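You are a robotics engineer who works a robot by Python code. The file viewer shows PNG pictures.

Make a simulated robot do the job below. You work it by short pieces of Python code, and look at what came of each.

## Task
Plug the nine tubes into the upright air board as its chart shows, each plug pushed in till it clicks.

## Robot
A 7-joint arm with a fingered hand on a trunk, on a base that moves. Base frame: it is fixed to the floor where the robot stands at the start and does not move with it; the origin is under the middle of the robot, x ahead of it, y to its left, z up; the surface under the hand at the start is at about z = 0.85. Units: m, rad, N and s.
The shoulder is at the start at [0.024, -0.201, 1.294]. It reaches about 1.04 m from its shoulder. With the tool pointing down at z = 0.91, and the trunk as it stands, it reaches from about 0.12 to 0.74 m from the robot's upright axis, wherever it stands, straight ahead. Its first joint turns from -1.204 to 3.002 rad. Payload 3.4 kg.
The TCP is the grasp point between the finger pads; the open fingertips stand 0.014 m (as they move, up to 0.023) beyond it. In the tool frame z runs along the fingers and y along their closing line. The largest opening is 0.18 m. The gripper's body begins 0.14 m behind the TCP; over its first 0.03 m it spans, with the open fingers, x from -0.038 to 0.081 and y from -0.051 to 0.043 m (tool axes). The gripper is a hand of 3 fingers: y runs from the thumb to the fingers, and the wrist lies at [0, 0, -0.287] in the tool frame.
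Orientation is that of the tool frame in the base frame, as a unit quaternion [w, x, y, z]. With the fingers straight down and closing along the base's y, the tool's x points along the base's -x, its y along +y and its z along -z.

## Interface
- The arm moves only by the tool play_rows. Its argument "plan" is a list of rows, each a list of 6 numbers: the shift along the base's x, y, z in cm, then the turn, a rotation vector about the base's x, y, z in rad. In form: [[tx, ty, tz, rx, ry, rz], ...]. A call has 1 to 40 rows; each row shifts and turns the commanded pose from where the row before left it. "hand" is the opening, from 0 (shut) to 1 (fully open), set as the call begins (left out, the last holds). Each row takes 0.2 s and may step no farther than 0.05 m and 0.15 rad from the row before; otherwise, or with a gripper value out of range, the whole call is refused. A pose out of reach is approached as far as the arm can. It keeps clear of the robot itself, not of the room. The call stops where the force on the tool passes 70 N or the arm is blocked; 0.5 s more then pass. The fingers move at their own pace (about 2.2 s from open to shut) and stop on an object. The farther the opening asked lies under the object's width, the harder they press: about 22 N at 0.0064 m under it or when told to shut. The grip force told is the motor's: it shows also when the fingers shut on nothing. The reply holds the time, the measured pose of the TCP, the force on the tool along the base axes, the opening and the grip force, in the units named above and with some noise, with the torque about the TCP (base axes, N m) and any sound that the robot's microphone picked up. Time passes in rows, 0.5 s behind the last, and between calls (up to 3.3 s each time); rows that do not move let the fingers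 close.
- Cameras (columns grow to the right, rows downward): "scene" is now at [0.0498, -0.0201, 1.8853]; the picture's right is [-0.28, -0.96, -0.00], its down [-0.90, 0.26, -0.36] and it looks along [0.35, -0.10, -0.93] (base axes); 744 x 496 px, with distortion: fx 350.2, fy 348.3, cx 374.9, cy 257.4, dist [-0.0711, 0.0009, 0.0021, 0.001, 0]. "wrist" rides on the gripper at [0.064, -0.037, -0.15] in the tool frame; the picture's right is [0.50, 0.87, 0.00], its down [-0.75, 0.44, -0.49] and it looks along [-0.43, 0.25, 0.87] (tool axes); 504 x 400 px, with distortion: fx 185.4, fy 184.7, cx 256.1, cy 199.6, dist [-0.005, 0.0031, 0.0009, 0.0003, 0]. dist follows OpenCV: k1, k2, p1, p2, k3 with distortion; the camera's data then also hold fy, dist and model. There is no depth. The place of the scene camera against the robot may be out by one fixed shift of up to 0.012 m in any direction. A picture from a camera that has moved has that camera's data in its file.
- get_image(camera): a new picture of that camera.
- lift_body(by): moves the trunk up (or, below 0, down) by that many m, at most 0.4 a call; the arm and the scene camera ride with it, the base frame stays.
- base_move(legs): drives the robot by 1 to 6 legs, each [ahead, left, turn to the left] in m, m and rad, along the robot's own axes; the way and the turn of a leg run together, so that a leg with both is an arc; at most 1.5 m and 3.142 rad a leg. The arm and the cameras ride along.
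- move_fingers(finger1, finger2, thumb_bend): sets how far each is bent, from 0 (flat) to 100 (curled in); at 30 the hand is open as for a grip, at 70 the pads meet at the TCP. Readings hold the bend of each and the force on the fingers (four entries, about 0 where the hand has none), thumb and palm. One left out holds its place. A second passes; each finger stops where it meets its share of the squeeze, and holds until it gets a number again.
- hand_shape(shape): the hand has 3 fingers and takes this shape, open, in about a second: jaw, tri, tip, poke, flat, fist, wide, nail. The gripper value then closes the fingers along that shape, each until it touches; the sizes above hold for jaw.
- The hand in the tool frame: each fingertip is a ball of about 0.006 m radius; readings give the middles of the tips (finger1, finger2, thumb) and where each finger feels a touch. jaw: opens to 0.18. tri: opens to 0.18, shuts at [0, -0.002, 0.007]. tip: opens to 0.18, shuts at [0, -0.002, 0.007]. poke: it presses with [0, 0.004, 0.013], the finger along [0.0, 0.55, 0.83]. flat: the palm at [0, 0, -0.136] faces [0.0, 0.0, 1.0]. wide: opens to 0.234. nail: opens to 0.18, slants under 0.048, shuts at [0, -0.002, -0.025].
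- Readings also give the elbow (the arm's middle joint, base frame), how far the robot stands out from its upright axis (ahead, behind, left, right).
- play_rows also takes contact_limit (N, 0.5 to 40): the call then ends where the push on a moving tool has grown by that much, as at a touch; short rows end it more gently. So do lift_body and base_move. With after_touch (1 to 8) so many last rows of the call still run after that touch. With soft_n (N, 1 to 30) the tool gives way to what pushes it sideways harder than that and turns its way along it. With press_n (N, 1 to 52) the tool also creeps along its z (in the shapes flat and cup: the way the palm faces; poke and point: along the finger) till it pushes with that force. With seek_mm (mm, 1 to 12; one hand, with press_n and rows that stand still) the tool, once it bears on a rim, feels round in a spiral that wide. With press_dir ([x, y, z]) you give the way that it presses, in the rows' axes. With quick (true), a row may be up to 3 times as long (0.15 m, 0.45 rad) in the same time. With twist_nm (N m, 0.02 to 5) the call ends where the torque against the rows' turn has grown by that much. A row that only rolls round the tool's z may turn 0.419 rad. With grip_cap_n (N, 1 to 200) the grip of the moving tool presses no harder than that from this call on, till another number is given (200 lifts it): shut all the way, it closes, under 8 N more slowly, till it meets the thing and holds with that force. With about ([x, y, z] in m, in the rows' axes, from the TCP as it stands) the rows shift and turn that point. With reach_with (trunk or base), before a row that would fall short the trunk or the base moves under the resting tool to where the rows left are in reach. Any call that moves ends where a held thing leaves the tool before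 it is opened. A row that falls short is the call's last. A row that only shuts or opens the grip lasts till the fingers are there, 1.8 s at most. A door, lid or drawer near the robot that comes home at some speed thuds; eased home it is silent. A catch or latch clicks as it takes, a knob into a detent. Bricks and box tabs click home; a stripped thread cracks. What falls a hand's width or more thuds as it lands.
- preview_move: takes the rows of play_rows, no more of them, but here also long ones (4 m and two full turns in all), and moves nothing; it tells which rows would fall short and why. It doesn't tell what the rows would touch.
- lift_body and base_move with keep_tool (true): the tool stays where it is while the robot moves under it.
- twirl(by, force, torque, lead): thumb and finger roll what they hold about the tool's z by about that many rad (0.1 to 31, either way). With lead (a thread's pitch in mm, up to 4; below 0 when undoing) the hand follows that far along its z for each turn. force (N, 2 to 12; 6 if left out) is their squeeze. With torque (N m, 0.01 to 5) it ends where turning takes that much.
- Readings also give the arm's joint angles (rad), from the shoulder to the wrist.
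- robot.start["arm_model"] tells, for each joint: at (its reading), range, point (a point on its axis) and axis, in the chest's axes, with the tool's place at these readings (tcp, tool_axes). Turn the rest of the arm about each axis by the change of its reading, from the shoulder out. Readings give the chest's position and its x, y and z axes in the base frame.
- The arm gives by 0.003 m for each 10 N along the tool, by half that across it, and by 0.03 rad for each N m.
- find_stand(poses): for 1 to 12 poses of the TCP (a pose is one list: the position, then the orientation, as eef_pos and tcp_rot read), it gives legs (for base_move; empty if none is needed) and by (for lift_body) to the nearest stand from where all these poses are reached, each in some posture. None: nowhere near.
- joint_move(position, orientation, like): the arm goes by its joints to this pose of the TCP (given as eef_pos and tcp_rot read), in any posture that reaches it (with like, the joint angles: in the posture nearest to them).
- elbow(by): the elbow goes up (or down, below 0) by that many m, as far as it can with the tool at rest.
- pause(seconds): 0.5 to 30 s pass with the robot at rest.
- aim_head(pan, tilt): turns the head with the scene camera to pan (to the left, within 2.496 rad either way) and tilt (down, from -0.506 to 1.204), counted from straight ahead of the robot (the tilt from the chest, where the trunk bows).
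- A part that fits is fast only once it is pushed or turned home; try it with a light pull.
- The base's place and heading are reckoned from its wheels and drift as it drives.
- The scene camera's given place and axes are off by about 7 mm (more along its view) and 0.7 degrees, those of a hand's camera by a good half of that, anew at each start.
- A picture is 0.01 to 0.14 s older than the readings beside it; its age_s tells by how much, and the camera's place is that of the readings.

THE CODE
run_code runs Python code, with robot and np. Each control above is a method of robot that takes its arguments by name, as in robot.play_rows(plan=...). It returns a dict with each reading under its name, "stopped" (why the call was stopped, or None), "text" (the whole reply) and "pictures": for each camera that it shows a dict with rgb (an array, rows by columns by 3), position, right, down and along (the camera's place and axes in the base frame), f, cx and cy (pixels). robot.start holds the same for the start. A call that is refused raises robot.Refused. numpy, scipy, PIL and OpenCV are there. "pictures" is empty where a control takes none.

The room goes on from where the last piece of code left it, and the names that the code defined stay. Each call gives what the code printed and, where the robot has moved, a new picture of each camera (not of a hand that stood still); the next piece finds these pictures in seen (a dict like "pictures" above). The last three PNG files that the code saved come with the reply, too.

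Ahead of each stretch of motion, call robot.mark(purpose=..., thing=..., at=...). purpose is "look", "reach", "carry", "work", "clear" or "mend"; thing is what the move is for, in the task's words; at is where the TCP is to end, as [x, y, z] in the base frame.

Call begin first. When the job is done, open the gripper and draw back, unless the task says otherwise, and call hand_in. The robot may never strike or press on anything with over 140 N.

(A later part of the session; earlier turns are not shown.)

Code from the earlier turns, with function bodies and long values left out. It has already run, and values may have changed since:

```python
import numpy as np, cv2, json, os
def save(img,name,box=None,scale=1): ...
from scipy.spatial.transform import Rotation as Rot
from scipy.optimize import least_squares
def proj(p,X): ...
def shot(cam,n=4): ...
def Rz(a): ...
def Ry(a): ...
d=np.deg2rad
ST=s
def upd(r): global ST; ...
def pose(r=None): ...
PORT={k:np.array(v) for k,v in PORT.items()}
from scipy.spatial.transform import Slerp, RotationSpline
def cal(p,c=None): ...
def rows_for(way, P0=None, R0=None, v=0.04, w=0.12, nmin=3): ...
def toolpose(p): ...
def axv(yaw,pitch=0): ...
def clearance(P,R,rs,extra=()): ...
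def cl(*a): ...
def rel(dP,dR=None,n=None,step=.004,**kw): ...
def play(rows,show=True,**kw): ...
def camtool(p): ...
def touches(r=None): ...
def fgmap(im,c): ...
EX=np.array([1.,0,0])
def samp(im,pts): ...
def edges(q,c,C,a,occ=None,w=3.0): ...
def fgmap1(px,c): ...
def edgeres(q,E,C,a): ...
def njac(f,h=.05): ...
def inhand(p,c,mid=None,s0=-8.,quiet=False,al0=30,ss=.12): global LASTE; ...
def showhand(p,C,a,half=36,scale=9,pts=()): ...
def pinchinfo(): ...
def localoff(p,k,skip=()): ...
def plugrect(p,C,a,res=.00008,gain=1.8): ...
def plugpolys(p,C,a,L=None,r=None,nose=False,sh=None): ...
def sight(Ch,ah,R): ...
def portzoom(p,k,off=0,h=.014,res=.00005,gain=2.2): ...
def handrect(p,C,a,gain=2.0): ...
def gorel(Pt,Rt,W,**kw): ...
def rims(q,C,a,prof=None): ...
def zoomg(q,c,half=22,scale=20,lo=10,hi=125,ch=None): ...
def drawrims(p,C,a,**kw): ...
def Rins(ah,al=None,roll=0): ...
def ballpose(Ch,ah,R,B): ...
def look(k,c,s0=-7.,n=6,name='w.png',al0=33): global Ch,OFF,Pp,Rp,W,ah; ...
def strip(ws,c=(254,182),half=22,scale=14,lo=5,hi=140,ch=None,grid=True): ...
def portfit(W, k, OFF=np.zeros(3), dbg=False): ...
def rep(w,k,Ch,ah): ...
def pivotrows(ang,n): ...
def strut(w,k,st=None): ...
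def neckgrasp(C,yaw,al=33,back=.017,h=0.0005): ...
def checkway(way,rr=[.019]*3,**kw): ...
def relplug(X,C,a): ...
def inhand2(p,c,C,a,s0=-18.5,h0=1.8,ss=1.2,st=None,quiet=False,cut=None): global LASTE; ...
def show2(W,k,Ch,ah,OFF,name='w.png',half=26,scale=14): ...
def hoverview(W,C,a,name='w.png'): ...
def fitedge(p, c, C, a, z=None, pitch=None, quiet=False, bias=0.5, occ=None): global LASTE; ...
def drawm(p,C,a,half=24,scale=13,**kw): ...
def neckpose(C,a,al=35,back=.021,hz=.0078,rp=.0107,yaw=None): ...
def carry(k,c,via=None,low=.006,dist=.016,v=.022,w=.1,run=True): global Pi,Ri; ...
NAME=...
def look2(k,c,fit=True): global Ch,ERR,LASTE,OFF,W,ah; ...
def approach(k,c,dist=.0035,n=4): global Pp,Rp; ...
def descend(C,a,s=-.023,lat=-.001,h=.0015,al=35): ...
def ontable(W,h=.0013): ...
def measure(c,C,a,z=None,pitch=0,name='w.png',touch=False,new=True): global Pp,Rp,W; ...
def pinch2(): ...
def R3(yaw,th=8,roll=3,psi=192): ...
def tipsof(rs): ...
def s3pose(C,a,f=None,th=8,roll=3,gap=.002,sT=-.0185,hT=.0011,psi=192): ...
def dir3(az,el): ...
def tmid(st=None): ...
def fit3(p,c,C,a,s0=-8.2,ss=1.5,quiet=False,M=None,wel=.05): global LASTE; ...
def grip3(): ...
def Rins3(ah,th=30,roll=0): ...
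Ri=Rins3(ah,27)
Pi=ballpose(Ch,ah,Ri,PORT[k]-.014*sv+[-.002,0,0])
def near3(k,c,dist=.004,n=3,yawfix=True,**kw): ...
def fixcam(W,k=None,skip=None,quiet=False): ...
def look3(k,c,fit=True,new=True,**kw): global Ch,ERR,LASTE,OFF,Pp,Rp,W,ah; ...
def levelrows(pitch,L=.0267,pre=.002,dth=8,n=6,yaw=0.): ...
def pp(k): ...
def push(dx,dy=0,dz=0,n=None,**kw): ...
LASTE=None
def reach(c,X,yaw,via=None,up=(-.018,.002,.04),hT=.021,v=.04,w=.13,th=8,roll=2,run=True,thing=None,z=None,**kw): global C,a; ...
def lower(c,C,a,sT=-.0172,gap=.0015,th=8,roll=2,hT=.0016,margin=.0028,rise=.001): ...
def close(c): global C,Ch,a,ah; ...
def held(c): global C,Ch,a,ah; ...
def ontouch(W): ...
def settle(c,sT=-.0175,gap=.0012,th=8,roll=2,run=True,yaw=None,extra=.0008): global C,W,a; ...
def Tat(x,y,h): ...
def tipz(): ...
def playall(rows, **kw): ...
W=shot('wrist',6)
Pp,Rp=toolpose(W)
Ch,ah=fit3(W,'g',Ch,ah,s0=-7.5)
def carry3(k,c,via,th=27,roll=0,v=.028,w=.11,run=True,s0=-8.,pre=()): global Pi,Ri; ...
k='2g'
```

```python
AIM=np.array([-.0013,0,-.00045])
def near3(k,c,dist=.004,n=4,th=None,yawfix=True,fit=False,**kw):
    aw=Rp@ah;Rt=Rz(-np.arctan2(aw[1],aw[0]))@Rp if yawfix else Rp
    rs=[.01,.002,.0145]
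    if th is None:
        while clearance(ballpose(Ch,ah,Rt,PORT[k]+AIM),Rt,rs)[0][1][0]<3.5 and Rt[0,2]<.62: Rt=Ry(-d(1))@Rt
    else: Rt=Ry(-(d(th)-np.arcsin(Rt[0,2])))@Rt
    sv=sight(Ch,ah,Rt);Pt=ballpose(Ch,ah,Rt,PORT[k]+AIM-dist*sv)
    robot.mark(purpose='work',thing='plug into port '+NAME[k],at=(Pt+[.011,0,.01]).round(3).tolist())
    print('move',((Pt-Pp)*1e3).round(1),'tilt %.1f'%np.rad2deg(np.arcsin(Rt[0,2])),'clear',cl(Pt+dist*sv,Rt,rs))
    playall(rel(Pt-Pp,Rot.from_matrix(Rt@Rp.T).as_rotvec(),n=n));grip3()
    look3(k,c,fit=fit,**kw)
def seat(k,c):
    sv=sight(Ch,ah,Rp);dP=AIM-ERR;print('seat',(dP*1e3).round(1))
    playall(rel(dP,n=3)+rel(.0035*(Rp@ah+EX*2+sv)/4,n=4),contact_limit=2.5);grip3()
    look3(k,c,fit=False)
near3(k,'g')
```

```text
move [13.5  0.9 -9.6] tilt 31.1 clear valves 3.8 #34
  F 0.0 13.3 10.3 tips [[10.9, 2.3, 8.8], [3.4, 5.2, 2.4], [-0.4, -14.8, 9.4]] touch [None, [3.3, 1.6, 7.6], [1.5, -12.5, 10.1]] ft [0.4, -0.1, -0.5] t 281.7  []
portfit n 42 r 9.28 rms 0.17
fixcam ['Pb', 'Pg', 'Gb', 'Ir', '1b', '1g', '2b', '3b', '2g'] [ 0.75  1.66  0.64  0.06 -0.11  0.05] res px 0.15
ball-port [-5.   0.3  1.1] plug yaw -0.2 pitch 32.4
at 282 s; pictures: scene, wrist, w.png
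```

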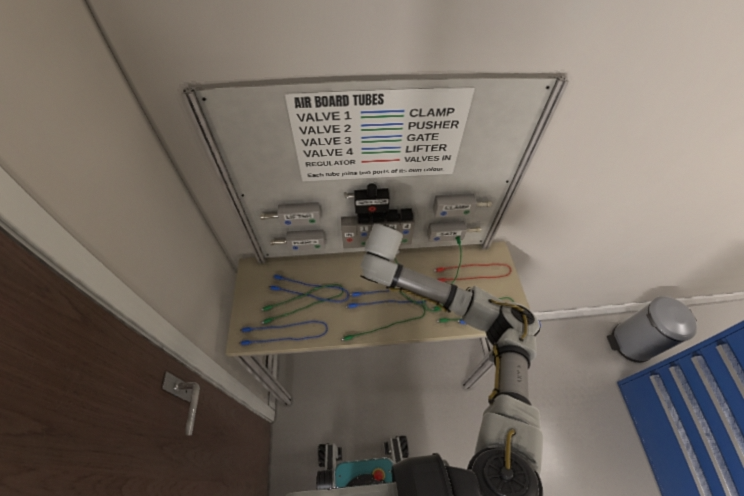

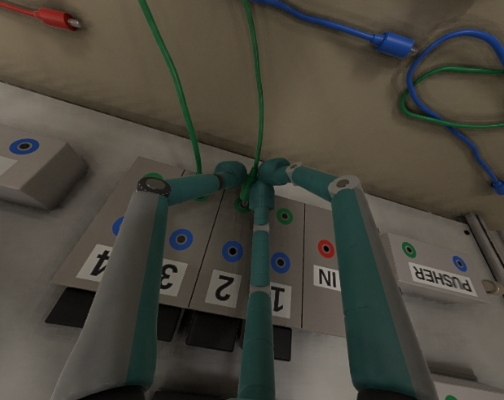

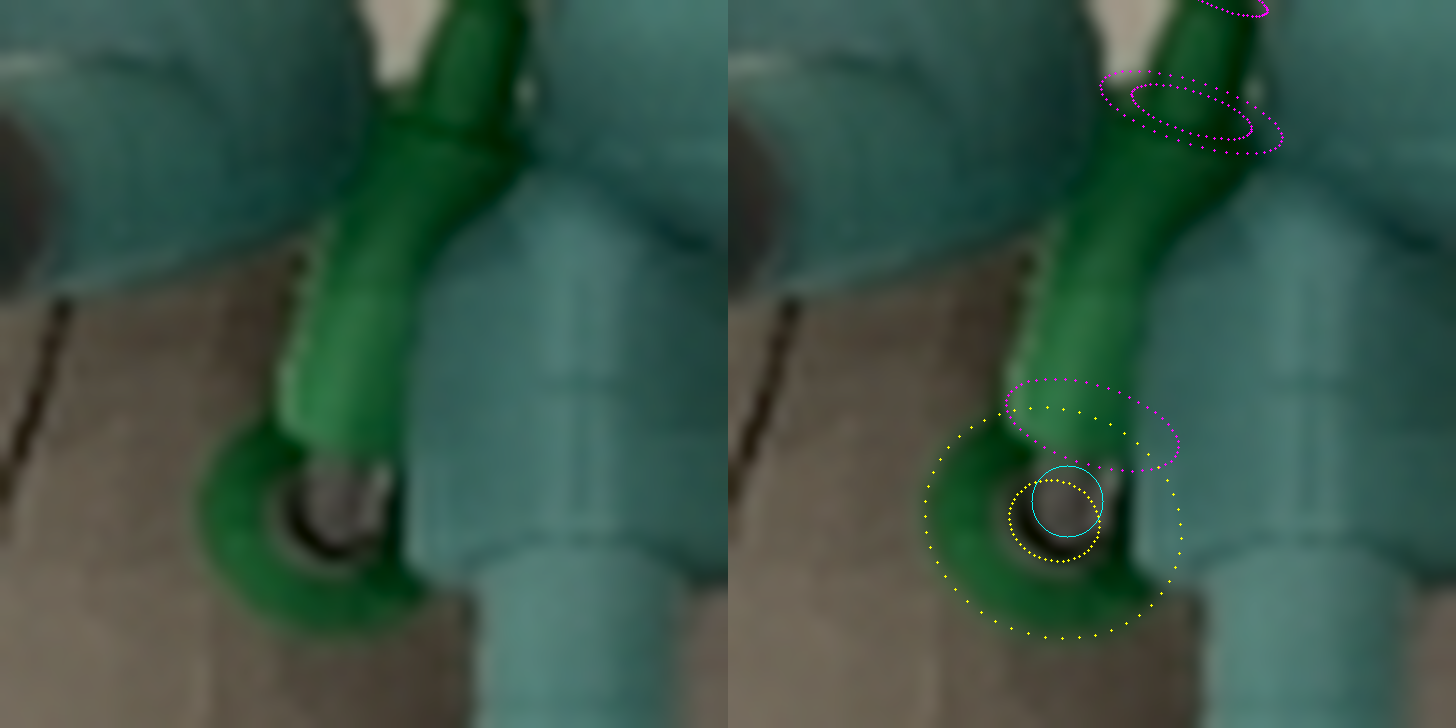

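```python
seat(k,'g')
```

```text
seat [ 3.7 -0.3 -1.5]
  F 0.0 13.1 10.5 tips [[10.9, 2.3, 8.8], [3.8, 3.5, 2.0], [0.1, -16.2, 9.2]] touch [None, [5.1, 0.6, 7.6], [1.2, -11.5, 10.8]] ft [-1.4, -0.5, 0.1] t 284.0 stopped in row 7: the force on the tool changed by as much as was asked; the commanded pose now lies on the row's line, as far along as the tool got []
portfit n 35 r 9.35 rms 0.20
fixcam ['Pb', 'Pg', 'Gb', 'Ir', '1b', '1g', '2b', '3b', '2g'] [ 0.2   0.96  1.98  0.14 -0.15 -0.07] res px 0.14
ball-port [ 0.1  0.3 -0.3] plug yaw -0.3 pitch 32.5
at 284 s; pictures: scene, wrist, w.png
```

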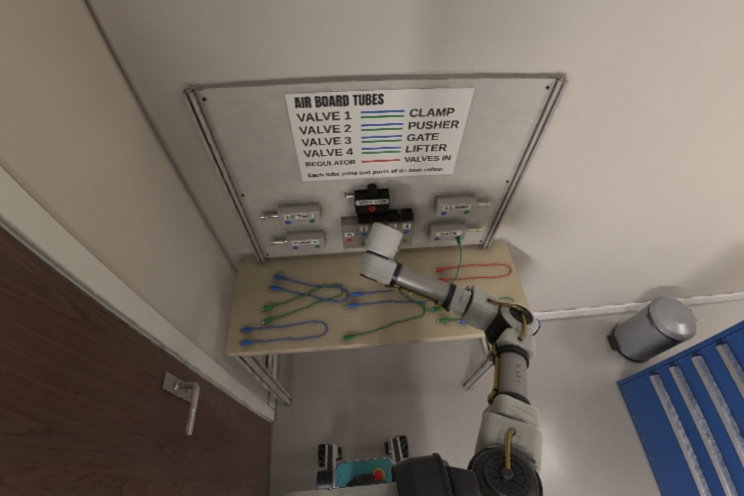

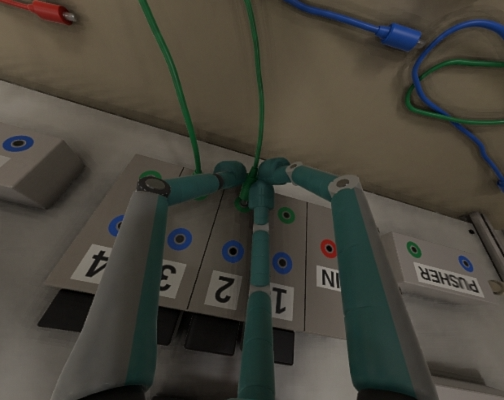

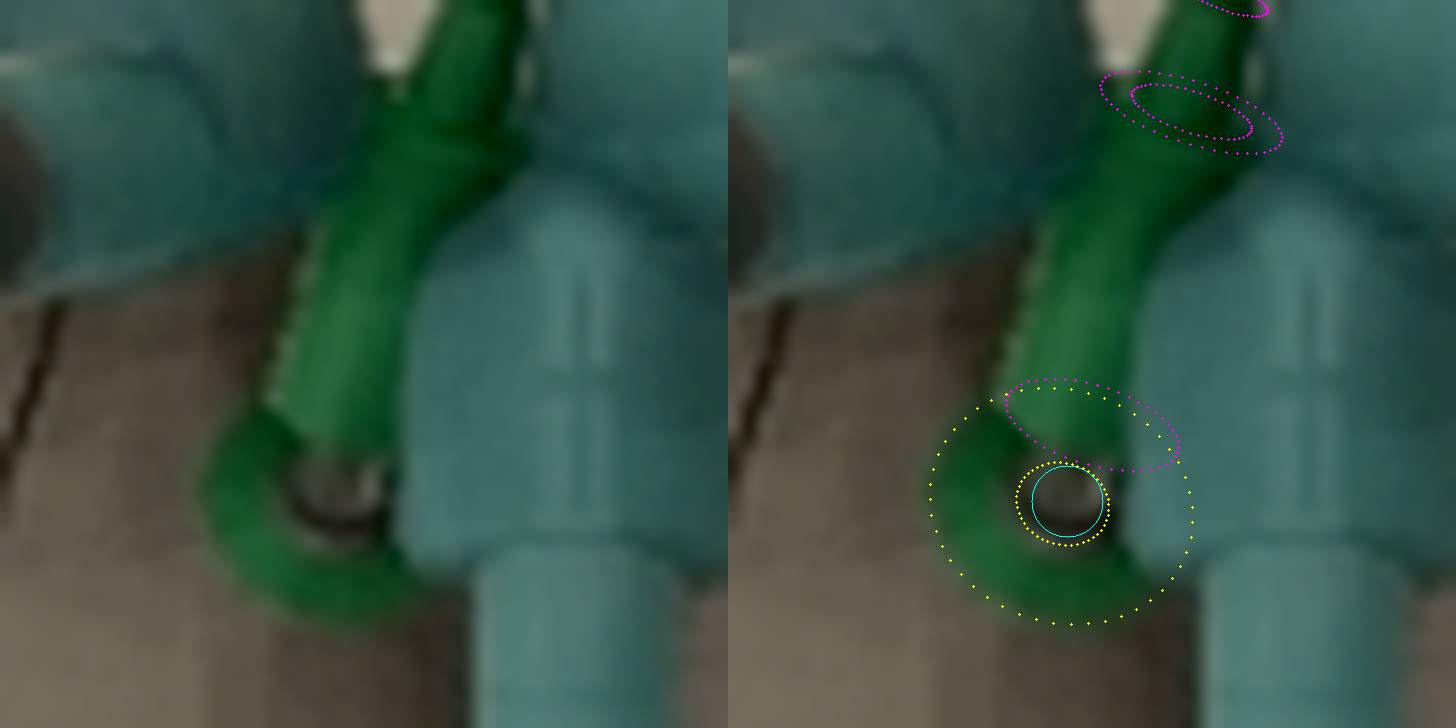

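```python
def relook(k):
    global W,Pp,Rp,LASTE
    W=fixcam(shot('wrist',4),k,quiet=True);Pp,Rp=toolpose(W);LASTE=None
    q=cal(W);im,f=zoomg(q,proj(q,PORT[k]-.012*EX),30,12,5,140);save(im,'w.png')
    return pp(k) if tmid() is not None else None
def level(k,th=36,pre=.003,n=6):
    v=pp(k)+[-.0005,0,0];L=np.linalg.norm(v);pitch=np.rad2deg(np.arcsin(v[2]/L));yaw=np.rad2deg(np.arctan2(v[1],v[0]))
    P,R=pose();dth=max(0,th-np.rad2deg(np.arcsin(R[0,2])))
    h=playall(levelrows(pitch,L,pre,dth,n,yaw)+[[0]*6]*2,about=(R@tmid()).tolist());grip3()
    return relook(k)
v=level(k)
```

```text
port - pinch [22.8 -0.5 14.5] tilt 30.9
  F 0.0 12.2 9.9 tips [[13.4, 2.3, 8.2], [5.3, 2.9, 1.1], [0.3, -16.9, 10.0]] touch [None, [7.0, 1.0, 7.4], [1.2, -12.8, 10.2]] ft [-3.84, -0.96, -1.57] t 285.9  []
  port - pinch [24.9  1.5  0.8] tilt 35.8
at 286 s; pictures: scene, wrist, w.png
```

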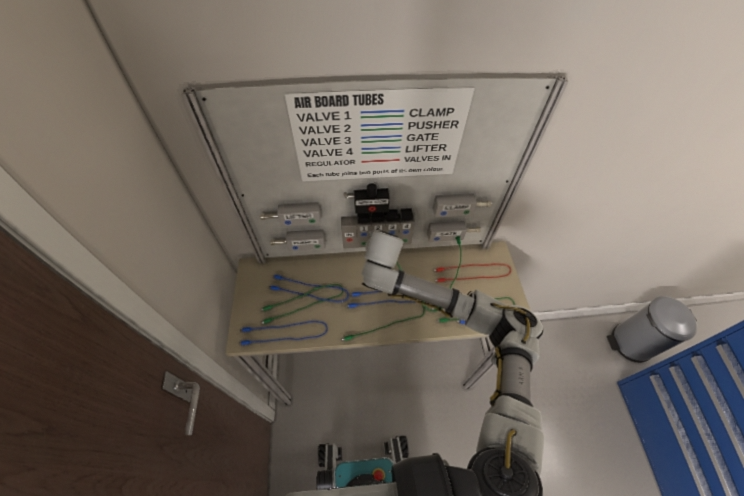

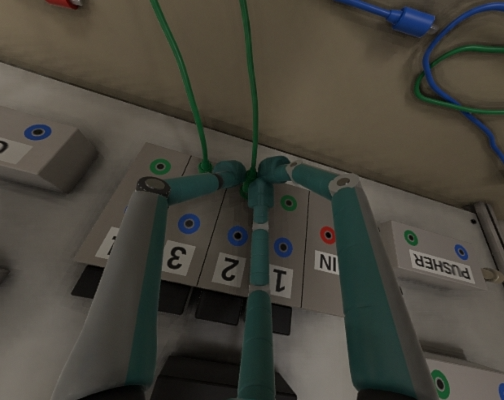

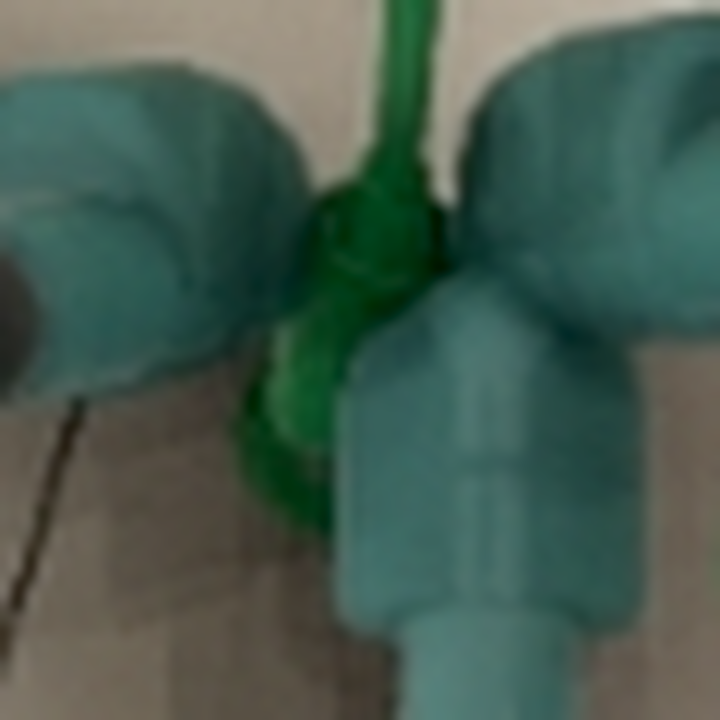

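```python
r=upd(robot.move_fingers(finger1=73));grip3()
v=relook(k)
```

```text
F 0.0 0.0 0.1 tips [[-1.4, 4.1, 3.8], [-4.3, -4.8, 3.2], [-0.2, -10.1, 7.3]] touch [None, None, None] ft [-2.71, -0.34, -0.07] t 287.2  []
at 287 s; pictures: scene, wrist, w.png
```

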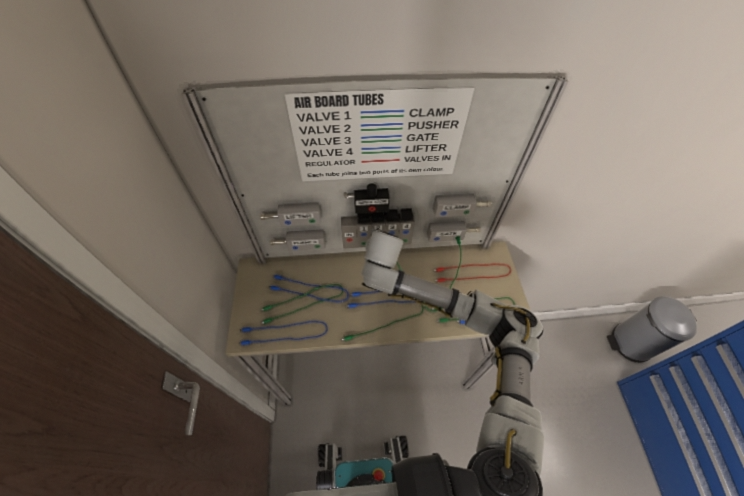

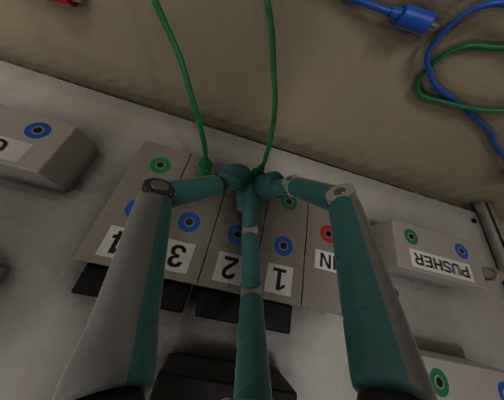

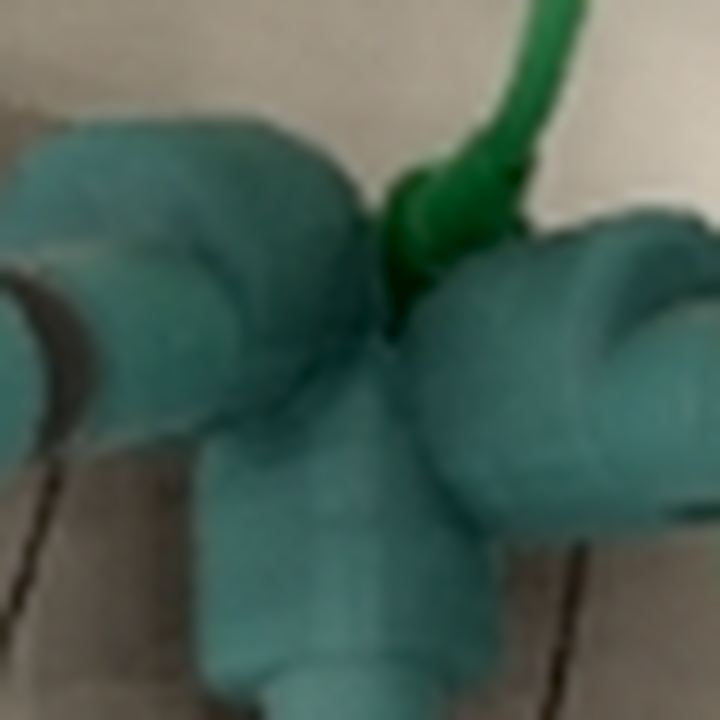

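```python
print(ST['text'])
W=fixcam(shot('wrist',6),None);Pp,Rp=toolpose(W);q=cal(W)
im,f=zoomg(q,proj(q,PORT[k]-.012*EX),36,12,5,140)
for rg in rims(q,PORT[k]-.0122*EX,EX,[(12.,6.2),(-12.,6.2),(-12,4.1),(-20,2.7)]):
    for pt in f(rg): cv2.circle(im,(int(round(pt[0])),int(round(pt[1]))),1,(255,0,255),-1)
save(im,'w.png')
S=shot('scene',6);save(S,'s.png',box=(330,200,470,340),scale=7)
```

```text
t: 287.2
eef_pos: [0.5642, 0.0242, 0.9851]
tcp_rot: [0.309, 0.107, 0.945, 0.024]
ft_force: [-0.7, -1.1, 1.7]
mean force: [-2.71, -0.34, -0.07]
moment: [-0.02, 0.01, 0.02]
finger_gap: 0.0009
grip_force: 0.0
shape: fingers
bend: [72.0, 72.0, 69.0]
finger forces: [0.0, 0.0, 0.1, 0.0, 0.1, 0.0]
fingertips: [[-0.0014, 0.0041, 0.0038], [-0.0043, -0.0048, 0.0032], [-0.0002, -0.0101, 0.0073]]
joint angles: [1.107, 0.555, -1.258, 1.822, 0.597, -1.478, -0.183]
elbow: [0.1797, -0.257, 1.1474]
trunk travel left (down, up): [-0.401, 0.141]
robot x, y, heading: [-0.1543, 0.1207, 0.002]
stands out: [0.741, 0.277, 0.264, 0.457]
chest position: [-0.1454, 0.1166, 1.2942]
chest axes: [[0.9998, 0.0014, -0.0174], [-0.0013, 1.0, 0.0037], [0.0174, -0.0037, 0.9998]]
head pan, tilt: [-0.099, 0.979]
fixcam ['Lg', 'Pb', 'Pg', 'Gb', '1b', '3b', '4g'] [ 2.16  1.92  1.5   0.09  0.18 -0.03] res px 0.08
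at 287 s; pictures: w.png, s.png
```

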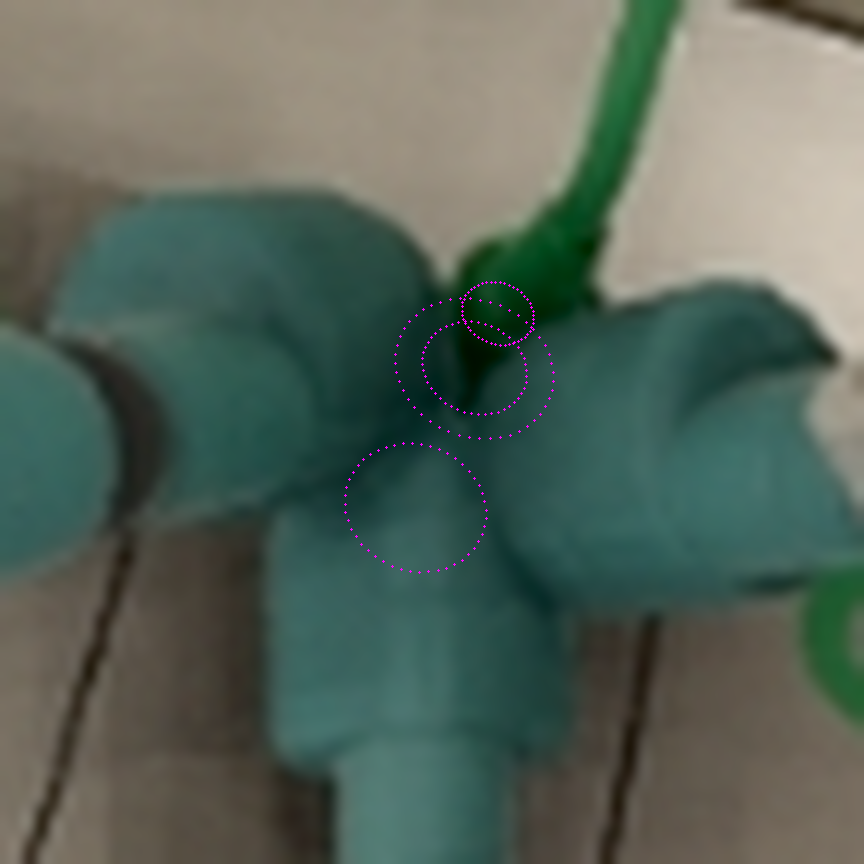

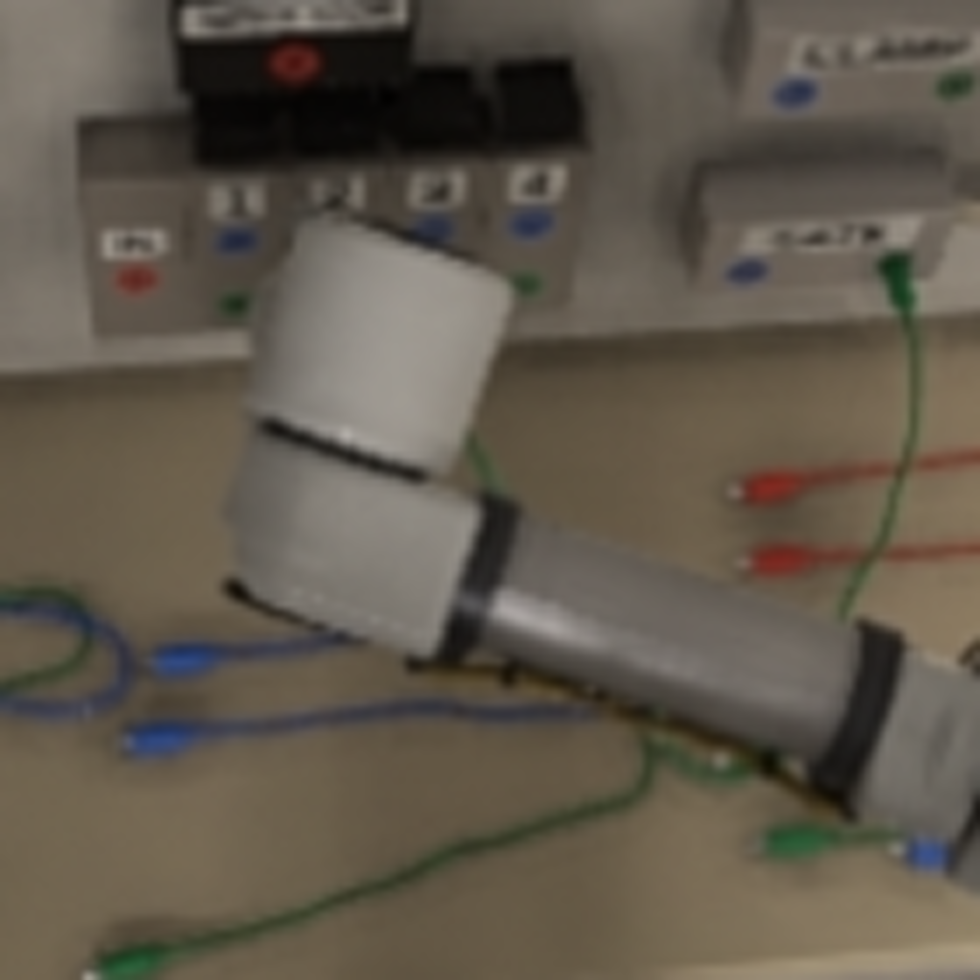

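```python
c0=proj(q,PORT[k]-.012*EX);x0,y0=int(c0[0]-36),int(c0[1]-36)
def unz(u): return (np.array(u)+.5)/12-.5+[x0,y0]
f=np.array(ST['fingertips'])
for dep in (-.0005,.001,.0025):
    B=PORT[k]+[dep,0,0]
    def res(u):
        aa=axv(u[0],u[1]);Cc=B-.019*aa
        return np.r_[proj(q,Cc-.012*aa)-unz((533,312)),.5*(proj(q,Cc-.02*aa)-unz((572,222)))]
    o=least_squares(res,[0.,10.],jac=njac(res));aa=axv(*o.x);Cc=B-.019*aa
    print(dep,o.x.round(1),o.fun.round(2),'tips rel plug',relplug(Pp+f@Rp.T,Cc,aa).tolist())
    if dep==-.0005: C,a=Cc,aa
im,fz=zoomg(q,c0,36,12,5,140)
for rg in rims(q,C,a,[(12.,6.2),(-12.,6.2),(-12,4.1),(-20,2.7)]):
    for pt in fz(rg): cv2.circle(im,(int(round(pt[0])),int(round(pt[1]))),1,(255,0,255),-1)
save(im,'w.png')
```

```text
-0.0005 [-4.8  4. ] [ 0.05 -0.56 -0.08  0.88] tips rel plug [[-1.2, 5.6, 10.2], [-0.1, -3.6, 11.3], [-1.9, -8.1, 5.1]]
0.001 [-5.1  6. ] [ 0.03 -0.53 -0.06  0.82] tips rel plug [[-2.3, 5.3, 11.0], [-1.1, -3.9, 12.1], [-3.2, -8.4, 6.0]]
0.0025 [-5.5  8. ] [ 0.02 -0.49 -0.04  0.76] tips rel plug [[-3.4, 5.1, 12.0], [-2.1, -4.2, 13.0], [-4.4, -8.7, 7.0]]
at 287 s; pictures: w.png
```

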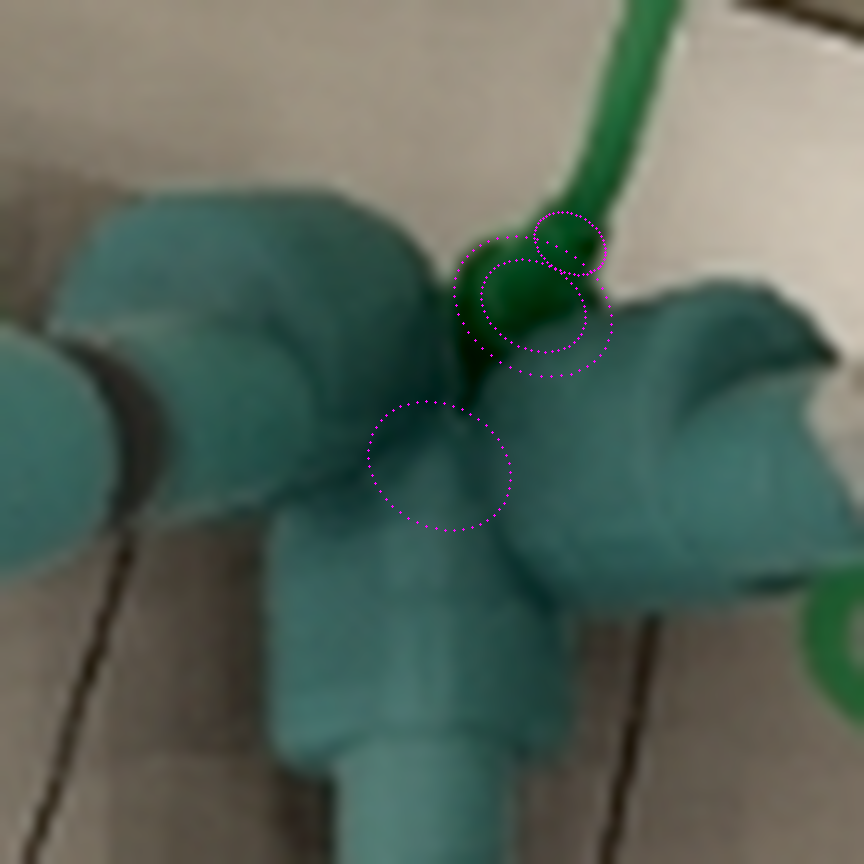

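```python
robot.mark(purpose='mend',thing='plug hanging in port '+NAME[k]+': grip again',at=(PORT[k]+[-.03,.004,.008]).round(3).tolist())
def s3port(k,f,sT,lT,hT,th=36,psi=190,roll=0,dep=0.,pitch=5):
    aa=axv(0,pitch);Cc=PORT[k]+[dep,0,0]-.019*aa;R=R3(0,th,roll,psi)
    return Cc+sT*aa+[0,lT,0]+hT*np.cross(aa,[0,1,0])-R@f[0],R
fn=tipsof([.0066,.0075,.0265])
Pt,Rt=s3port(k,fn,-.0215,.0127,.014)
print((Pt-Pp)*1e3,Rot.from_matrix(Rt@Rp.T).as_rotvec(degrees=True),cl(Pt,Rt,[.007,.008,.0265]))
dP=Pt-Pp;up=np.array([-.003,0,.007])
play(rel(up,n=2),show=False)
play(rel(dP-up,Rot.from_matrix(Rt@Rp.T).as_rotvec(),n=4),hand=.07,show=False);grip3()
r=upd(robot.move_fingers(finger1=70,finger2=69.8,thumb_bend=61));grip3()
def lookplug(k,c,C,a):
    global W,Pp,Rp,LASTE
    W=fixcam(shot('wrist',6),k);Pp,Rp=toolpose(W);q=cal(W);occ=~fgmap(q['rgb'],c)[1]
    u=np.array([0.,np.rad2deg(np.arctan2(a[1],a[0])),np.rad2deg(np.arcsin(a[2])),0.]);u0=u.copy()
    def un(u): aa=axv(u[1],u[2]);return PORT[k]+[u[0]/1e3,0,0]-.019*aa,aa
    for it in range(2):
        E=edges(q,c,*un(u),occ,w=2.)
        if len(E): E=E[np.linalg.norm(E[:,1:]-proj(q,PORT[k]),axis=1)>10.5]
        if len(E)<4: break
        fu=lambda u:np.r_[edgeres(q,E,*un(u))+u[3],(u-u0)*[.8,.1,.1,2]]
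        u=least_squares(fu,u,loss='soft_l1',f_scale=.5,jac=njac(fu)).x
    C,a=un(u);f=np.array(ST['fingertips'])
    print('in port: dep,yaw,pitch',u.round(1),'n',len(E),'tips rel',relplug(Pp+f@Rp.T,C,a).tolist())
    im,fz=zoomg(q,proj(q,C),28,12,5,140);im2=im.copy()
    for rg in rims(q,C,a,[(12.,6.2),(-12.,6.2),(-12,4.1),(-20,2.7)]):
        for pt in fz(rg): cv2.circle(im2,(int(round(pt[0])),int(round(pt[1]))),1,(255,0,255),-1)
    save(np.hstack([im,im2]),'w.png');return C,a
C,a=lookplug(k,'g',C,a)
```

```text
[-15.7666   6.7524   9.154 ] [-12.3727   0.1846  18.8744] valves 23.7 #21
  F 0.1 0.0 0.0 tips [[10.9, 6.5, 7.0], [-9.9, 7.4, 7.6], [-0.1, -12.8, 7.2]] touch [None, None, None] ft [0.1, -0.6, -0.2] t 289.4  []
  F 0.0 0.1 0.0 tips [[6.6, 3.1, 7.2], [-6.4, 4.7, 7.7], [-0.5, -26.3, 6.8]] touch [None, None, None] ft [0.3, 0.04, -0.17] t 290.3  []
portfit n 29 r 9.31 rms 0.37
fixcam ['Lg', 'Gb', 'Ir', '2b', '4b', '4g', '2g'] [ 0.74  2.08  1.59  0.11 -0.14  0.  ] res px 0.17
in port: dep,yaw,pitch [-0.1 -3.8  7.9  0.8] n 31 tips rel [[-23.2, 10.0, 14.3], [-12.2, 14.5, 19.8], [-10.8, -17.0, 20.0]]
at 290 s; pictures: scene, wrist, w.png
```

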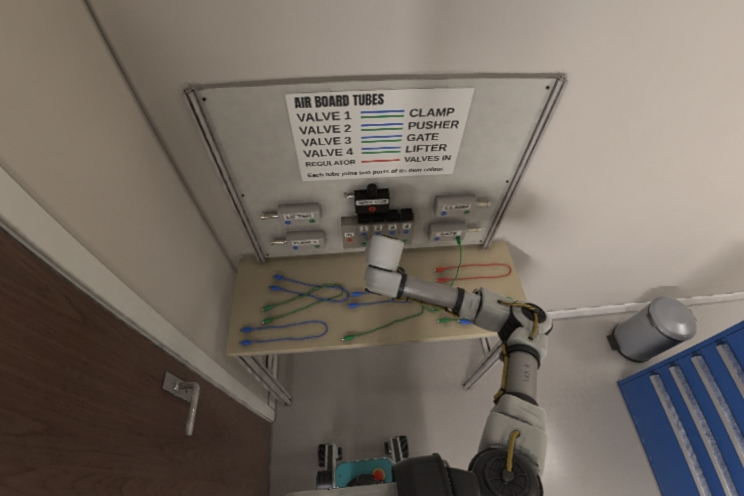

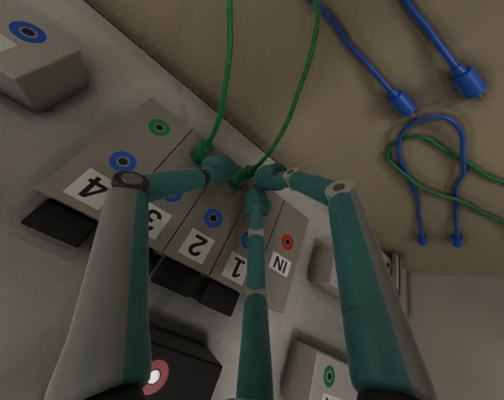

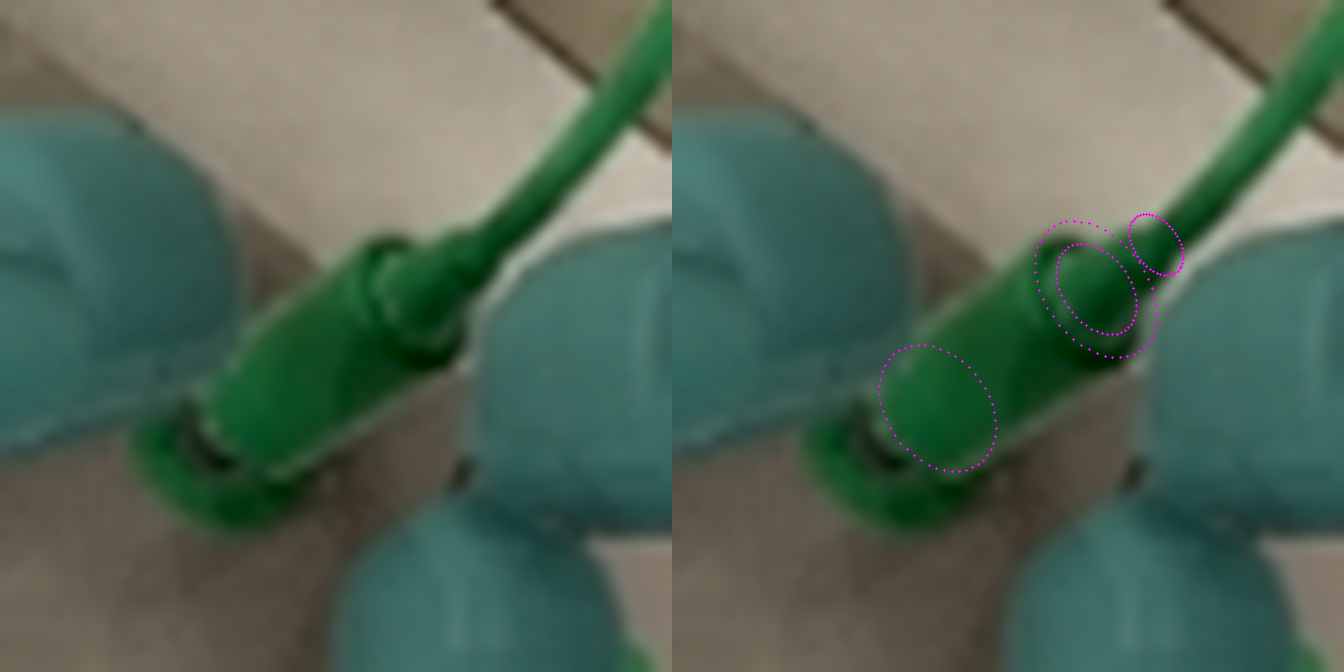

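```python
f=np.array(ST['fingertips']);l=np.cross([0,0,1],a);l/=np.linalg.norm(l);u_=np.cross(a,l)
dP=C-.0185*a+.0102*l-.0028*u_-(Pp+Rp@f[0]);print(dP*1e3)
play(rel(dP*[.7,1,.6],n=2)+rel(dP*[.3,0,.4],n=3),show=False);grip3()
C,a=lookplug(k,'g',C,a)
```

```text
[  6.9524  -0.2497 -16.266 ]
  F 0.0 0.0 0.0 tips [[6.6, 3.1, 7.2], [-6.4, 4.7, 7.7], [-0.5, -26.3, 6.8]] touch [None, None, None] ft [-0.5, 0.6, 0.0] t 291.7  []
portfit n 39 r 9.32 rms 0.48
fixcam ['Ir', '2b', '4b', '4g', '2g'] [ 0.55  0.21  1.18  0.08 -0.21  0.03] res px 0.13
in port: dep,yaw,pitch [ 0.3 -3.9  6.4  0.4] n 29 tips rel [[-18.4, 11.1, -3.4], [-7.6, 15.6, 2.4], [-6.2, -15.9, 2.6]]
at 292 s; pictures: scene, wrist, w.png
```

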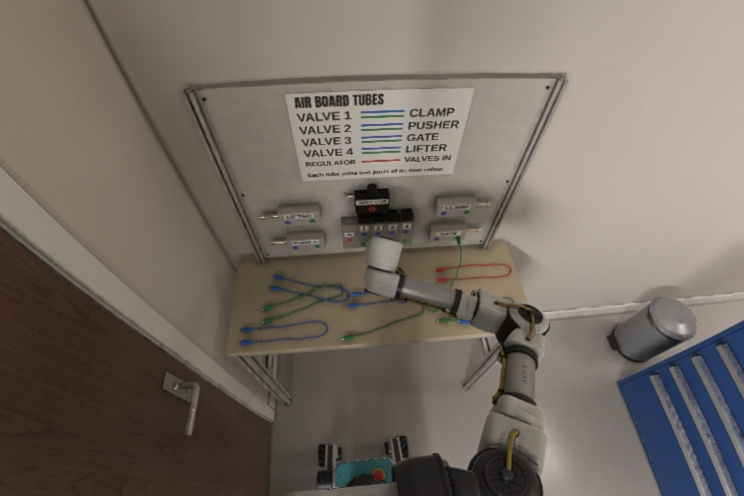

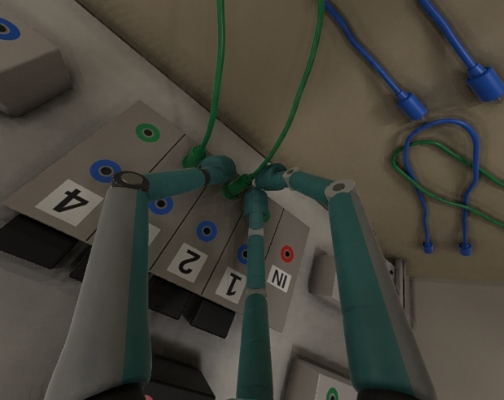

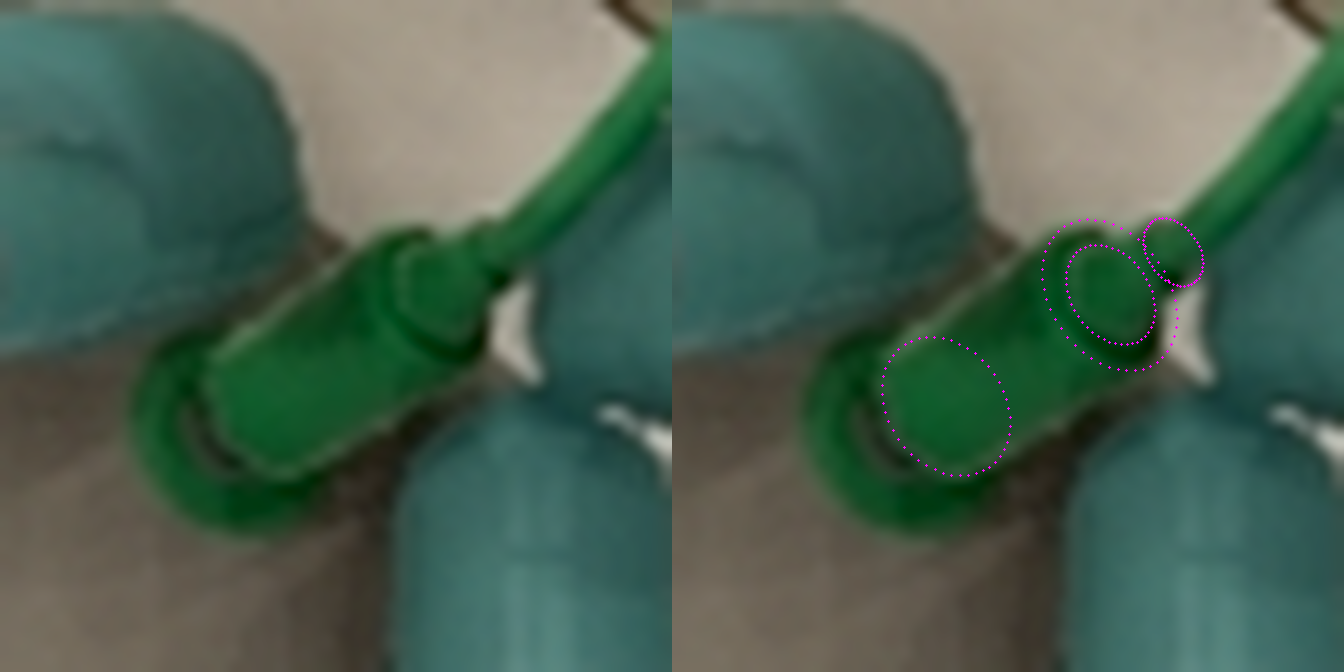

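```python
play(rel(-.0043*l-.0008*u_+.0012*a,n=3),show=False);grip3()
r=upd(robot.move_fingers(finger2=70.3,thumb_bend=66));grip3()
C,a=lookplug(k,'g',C,a)
```

```text
F 0.5 0.2 0.0 tips [[5.8, 3.3, 7.2], [-6.4, 4.7, 7.7], [-0.5, -26.3, 6.8]] touch [[6.8, -1.9, 7.3], None, None] ft [-0.6, 0.0, -0.8] t 292.6  []
  F 2.5 3.8 6.0 tips [[5.8, 3.3, 7.2], [-6.4, 3.9, 6.3], [-0.4, -15.7, 7.1]] touch [[5.4, -0.1, 6.0], [-4.2, -0.8, 7.5], [-0.1, -12.3, 8.1]] ft [0.05, 0.58, 0.17] t 293.6  []
portfit n 27 r 9.29 rms 0.21
fixcam ['Ir', '2b', '4b', '4g', '2g'] [-0.27  1.12  0.81  0.08 -0.18  0.04] res px 0.10
in port: dep,yaw,pitch [ 0.2 -1.2  6.2  0. ] n 10 tips rel [[-15.3, 8.0, -3.3], [-5.5, 10.9, 3.4], [-6.8, -9.5, 1.4]]
at 294 s; pictures: scene, wrist, w.png
```

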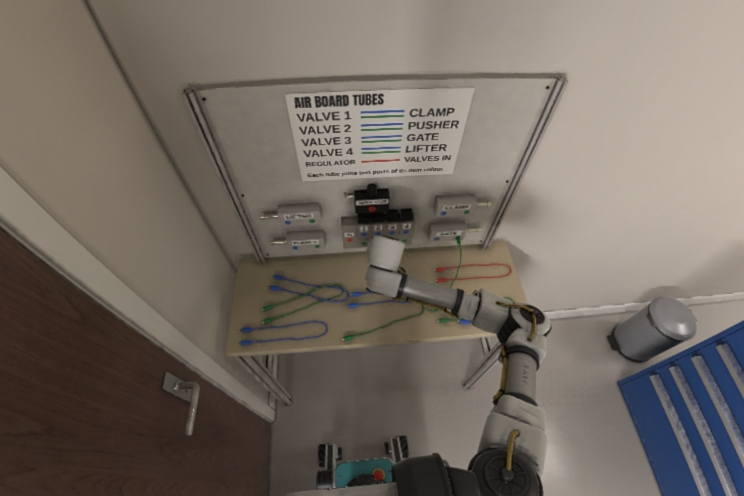

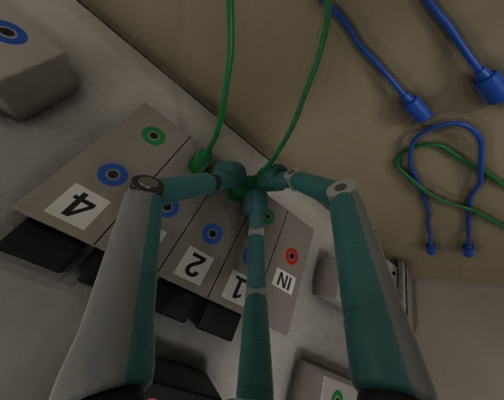

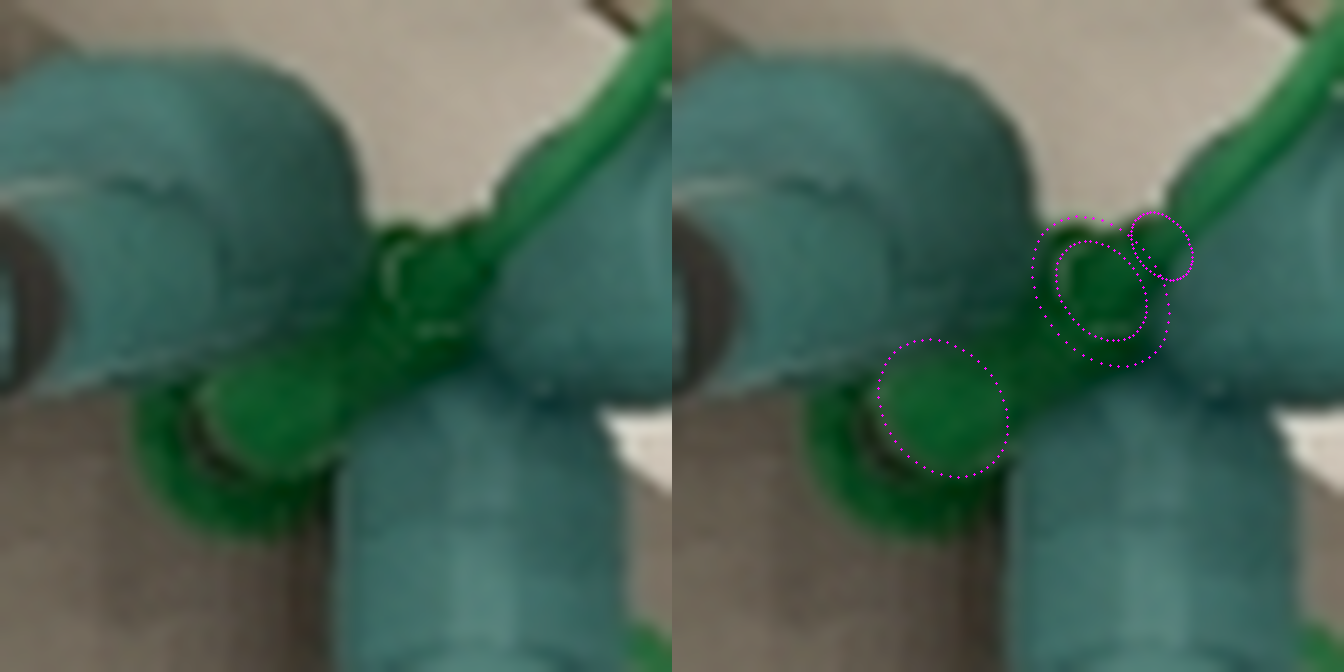

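```python
r=upd(robot.move_fingers(thumb_bend=66.7));grip3()
robot.mark(purpose='work',thing='plug into port '+NAME[k],at=(pose()[0]+[.009,0,.002]).round(3).tolist())
def push(dx,dy=0,dz=0,n=None,**kw):
    h=playall(rel([dx,dy,dz],n=n or max(2,int(abs(dx)/.002+.99)))+[[0]*6]*2,**kw);grip3();return h
h=push(.006,-.0003,.0022)
v=relook(k)
```

```text
F 1.2 2.1 2.9 tips [[5.9, 4.9, 6.1], [-6.1, 4.9, 8.4], [-0.4, -15.7, 7.1]] touch [[4.2, 0.9, 6.2], [-3.8, 1.6, 7.7], [-0.7, -10.5, 7.1]] ft [0.26, -0.35, 0.32] t 295.0  []
  F 3.4 2.6 4.5 tips [[7.1, 4.0, 7.6], [-6.1, 2.1, 8.8], [-0.3, -17.0, 8.8]] touch [[5.3, 0.6, 8.3], [-3.2, -1.3, 9.3], [0.3, -12.7, 9.4]] ft [-4.79, 0.09, 0.05] t 296.3  []
  port - pinch [22.4 -0.9  2.9] tilt 35.9
at 296 s; pictures: scene, wrist, w.png
```

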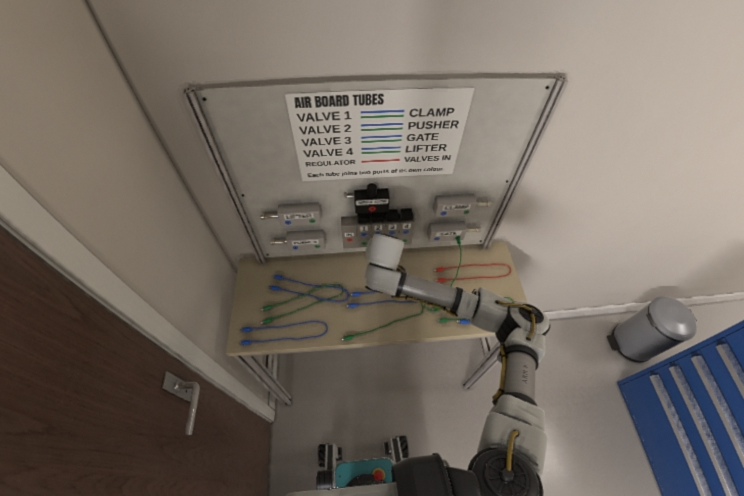

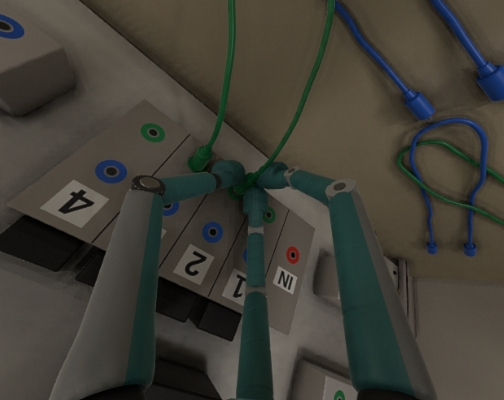

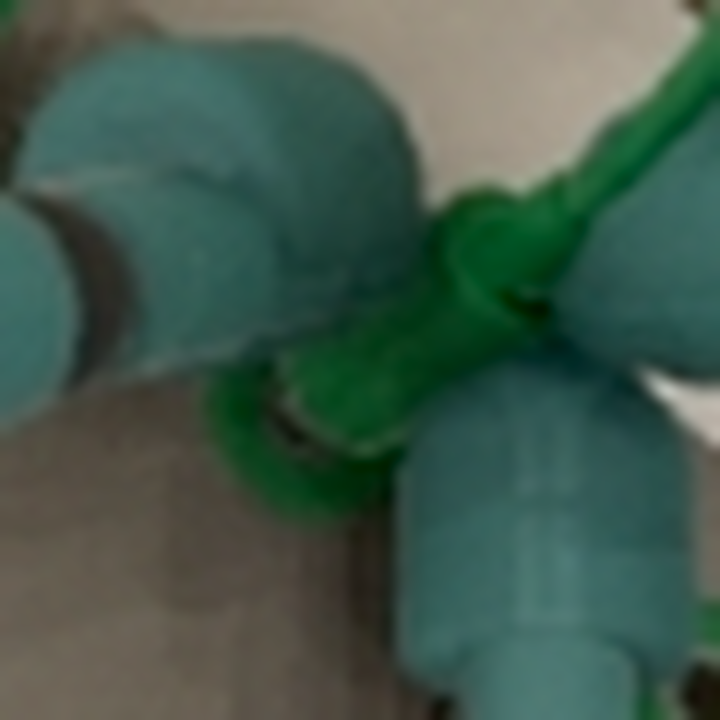

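```python
C,a=lookplug(k,'g',C,a)
t=touches();print(relplug(Pp+np.array(t)@Rp.T,C,a).tolist(),'az',np.rad2deg(np.arctan2((Rp.T@a)[1],(Rp.T@a)[0]))%360)
```

```text
portfit n 25 r 9.29 rms 0.25
fixcam ['Ir', '2b', '4b', '4g', '2g'] [ 1.49  1.59  0.86  0.1  -0.15  0.09] res px 0.16
in port: dep,yaw,pitch [ 0. -1.  8.  0.] n 12 tips rel [[-13.7, 9.5, -3.0], [-1.4, 10.2, 2.1], [-3.1, -9.7, 0.9]]
[[-11.2, 6.5, -2.6], [-3.1, 6.3, 0.6], [-4.1, -5.6, -0.2]] az 191.43698834488202
at 296 s; pictures: w.png
```

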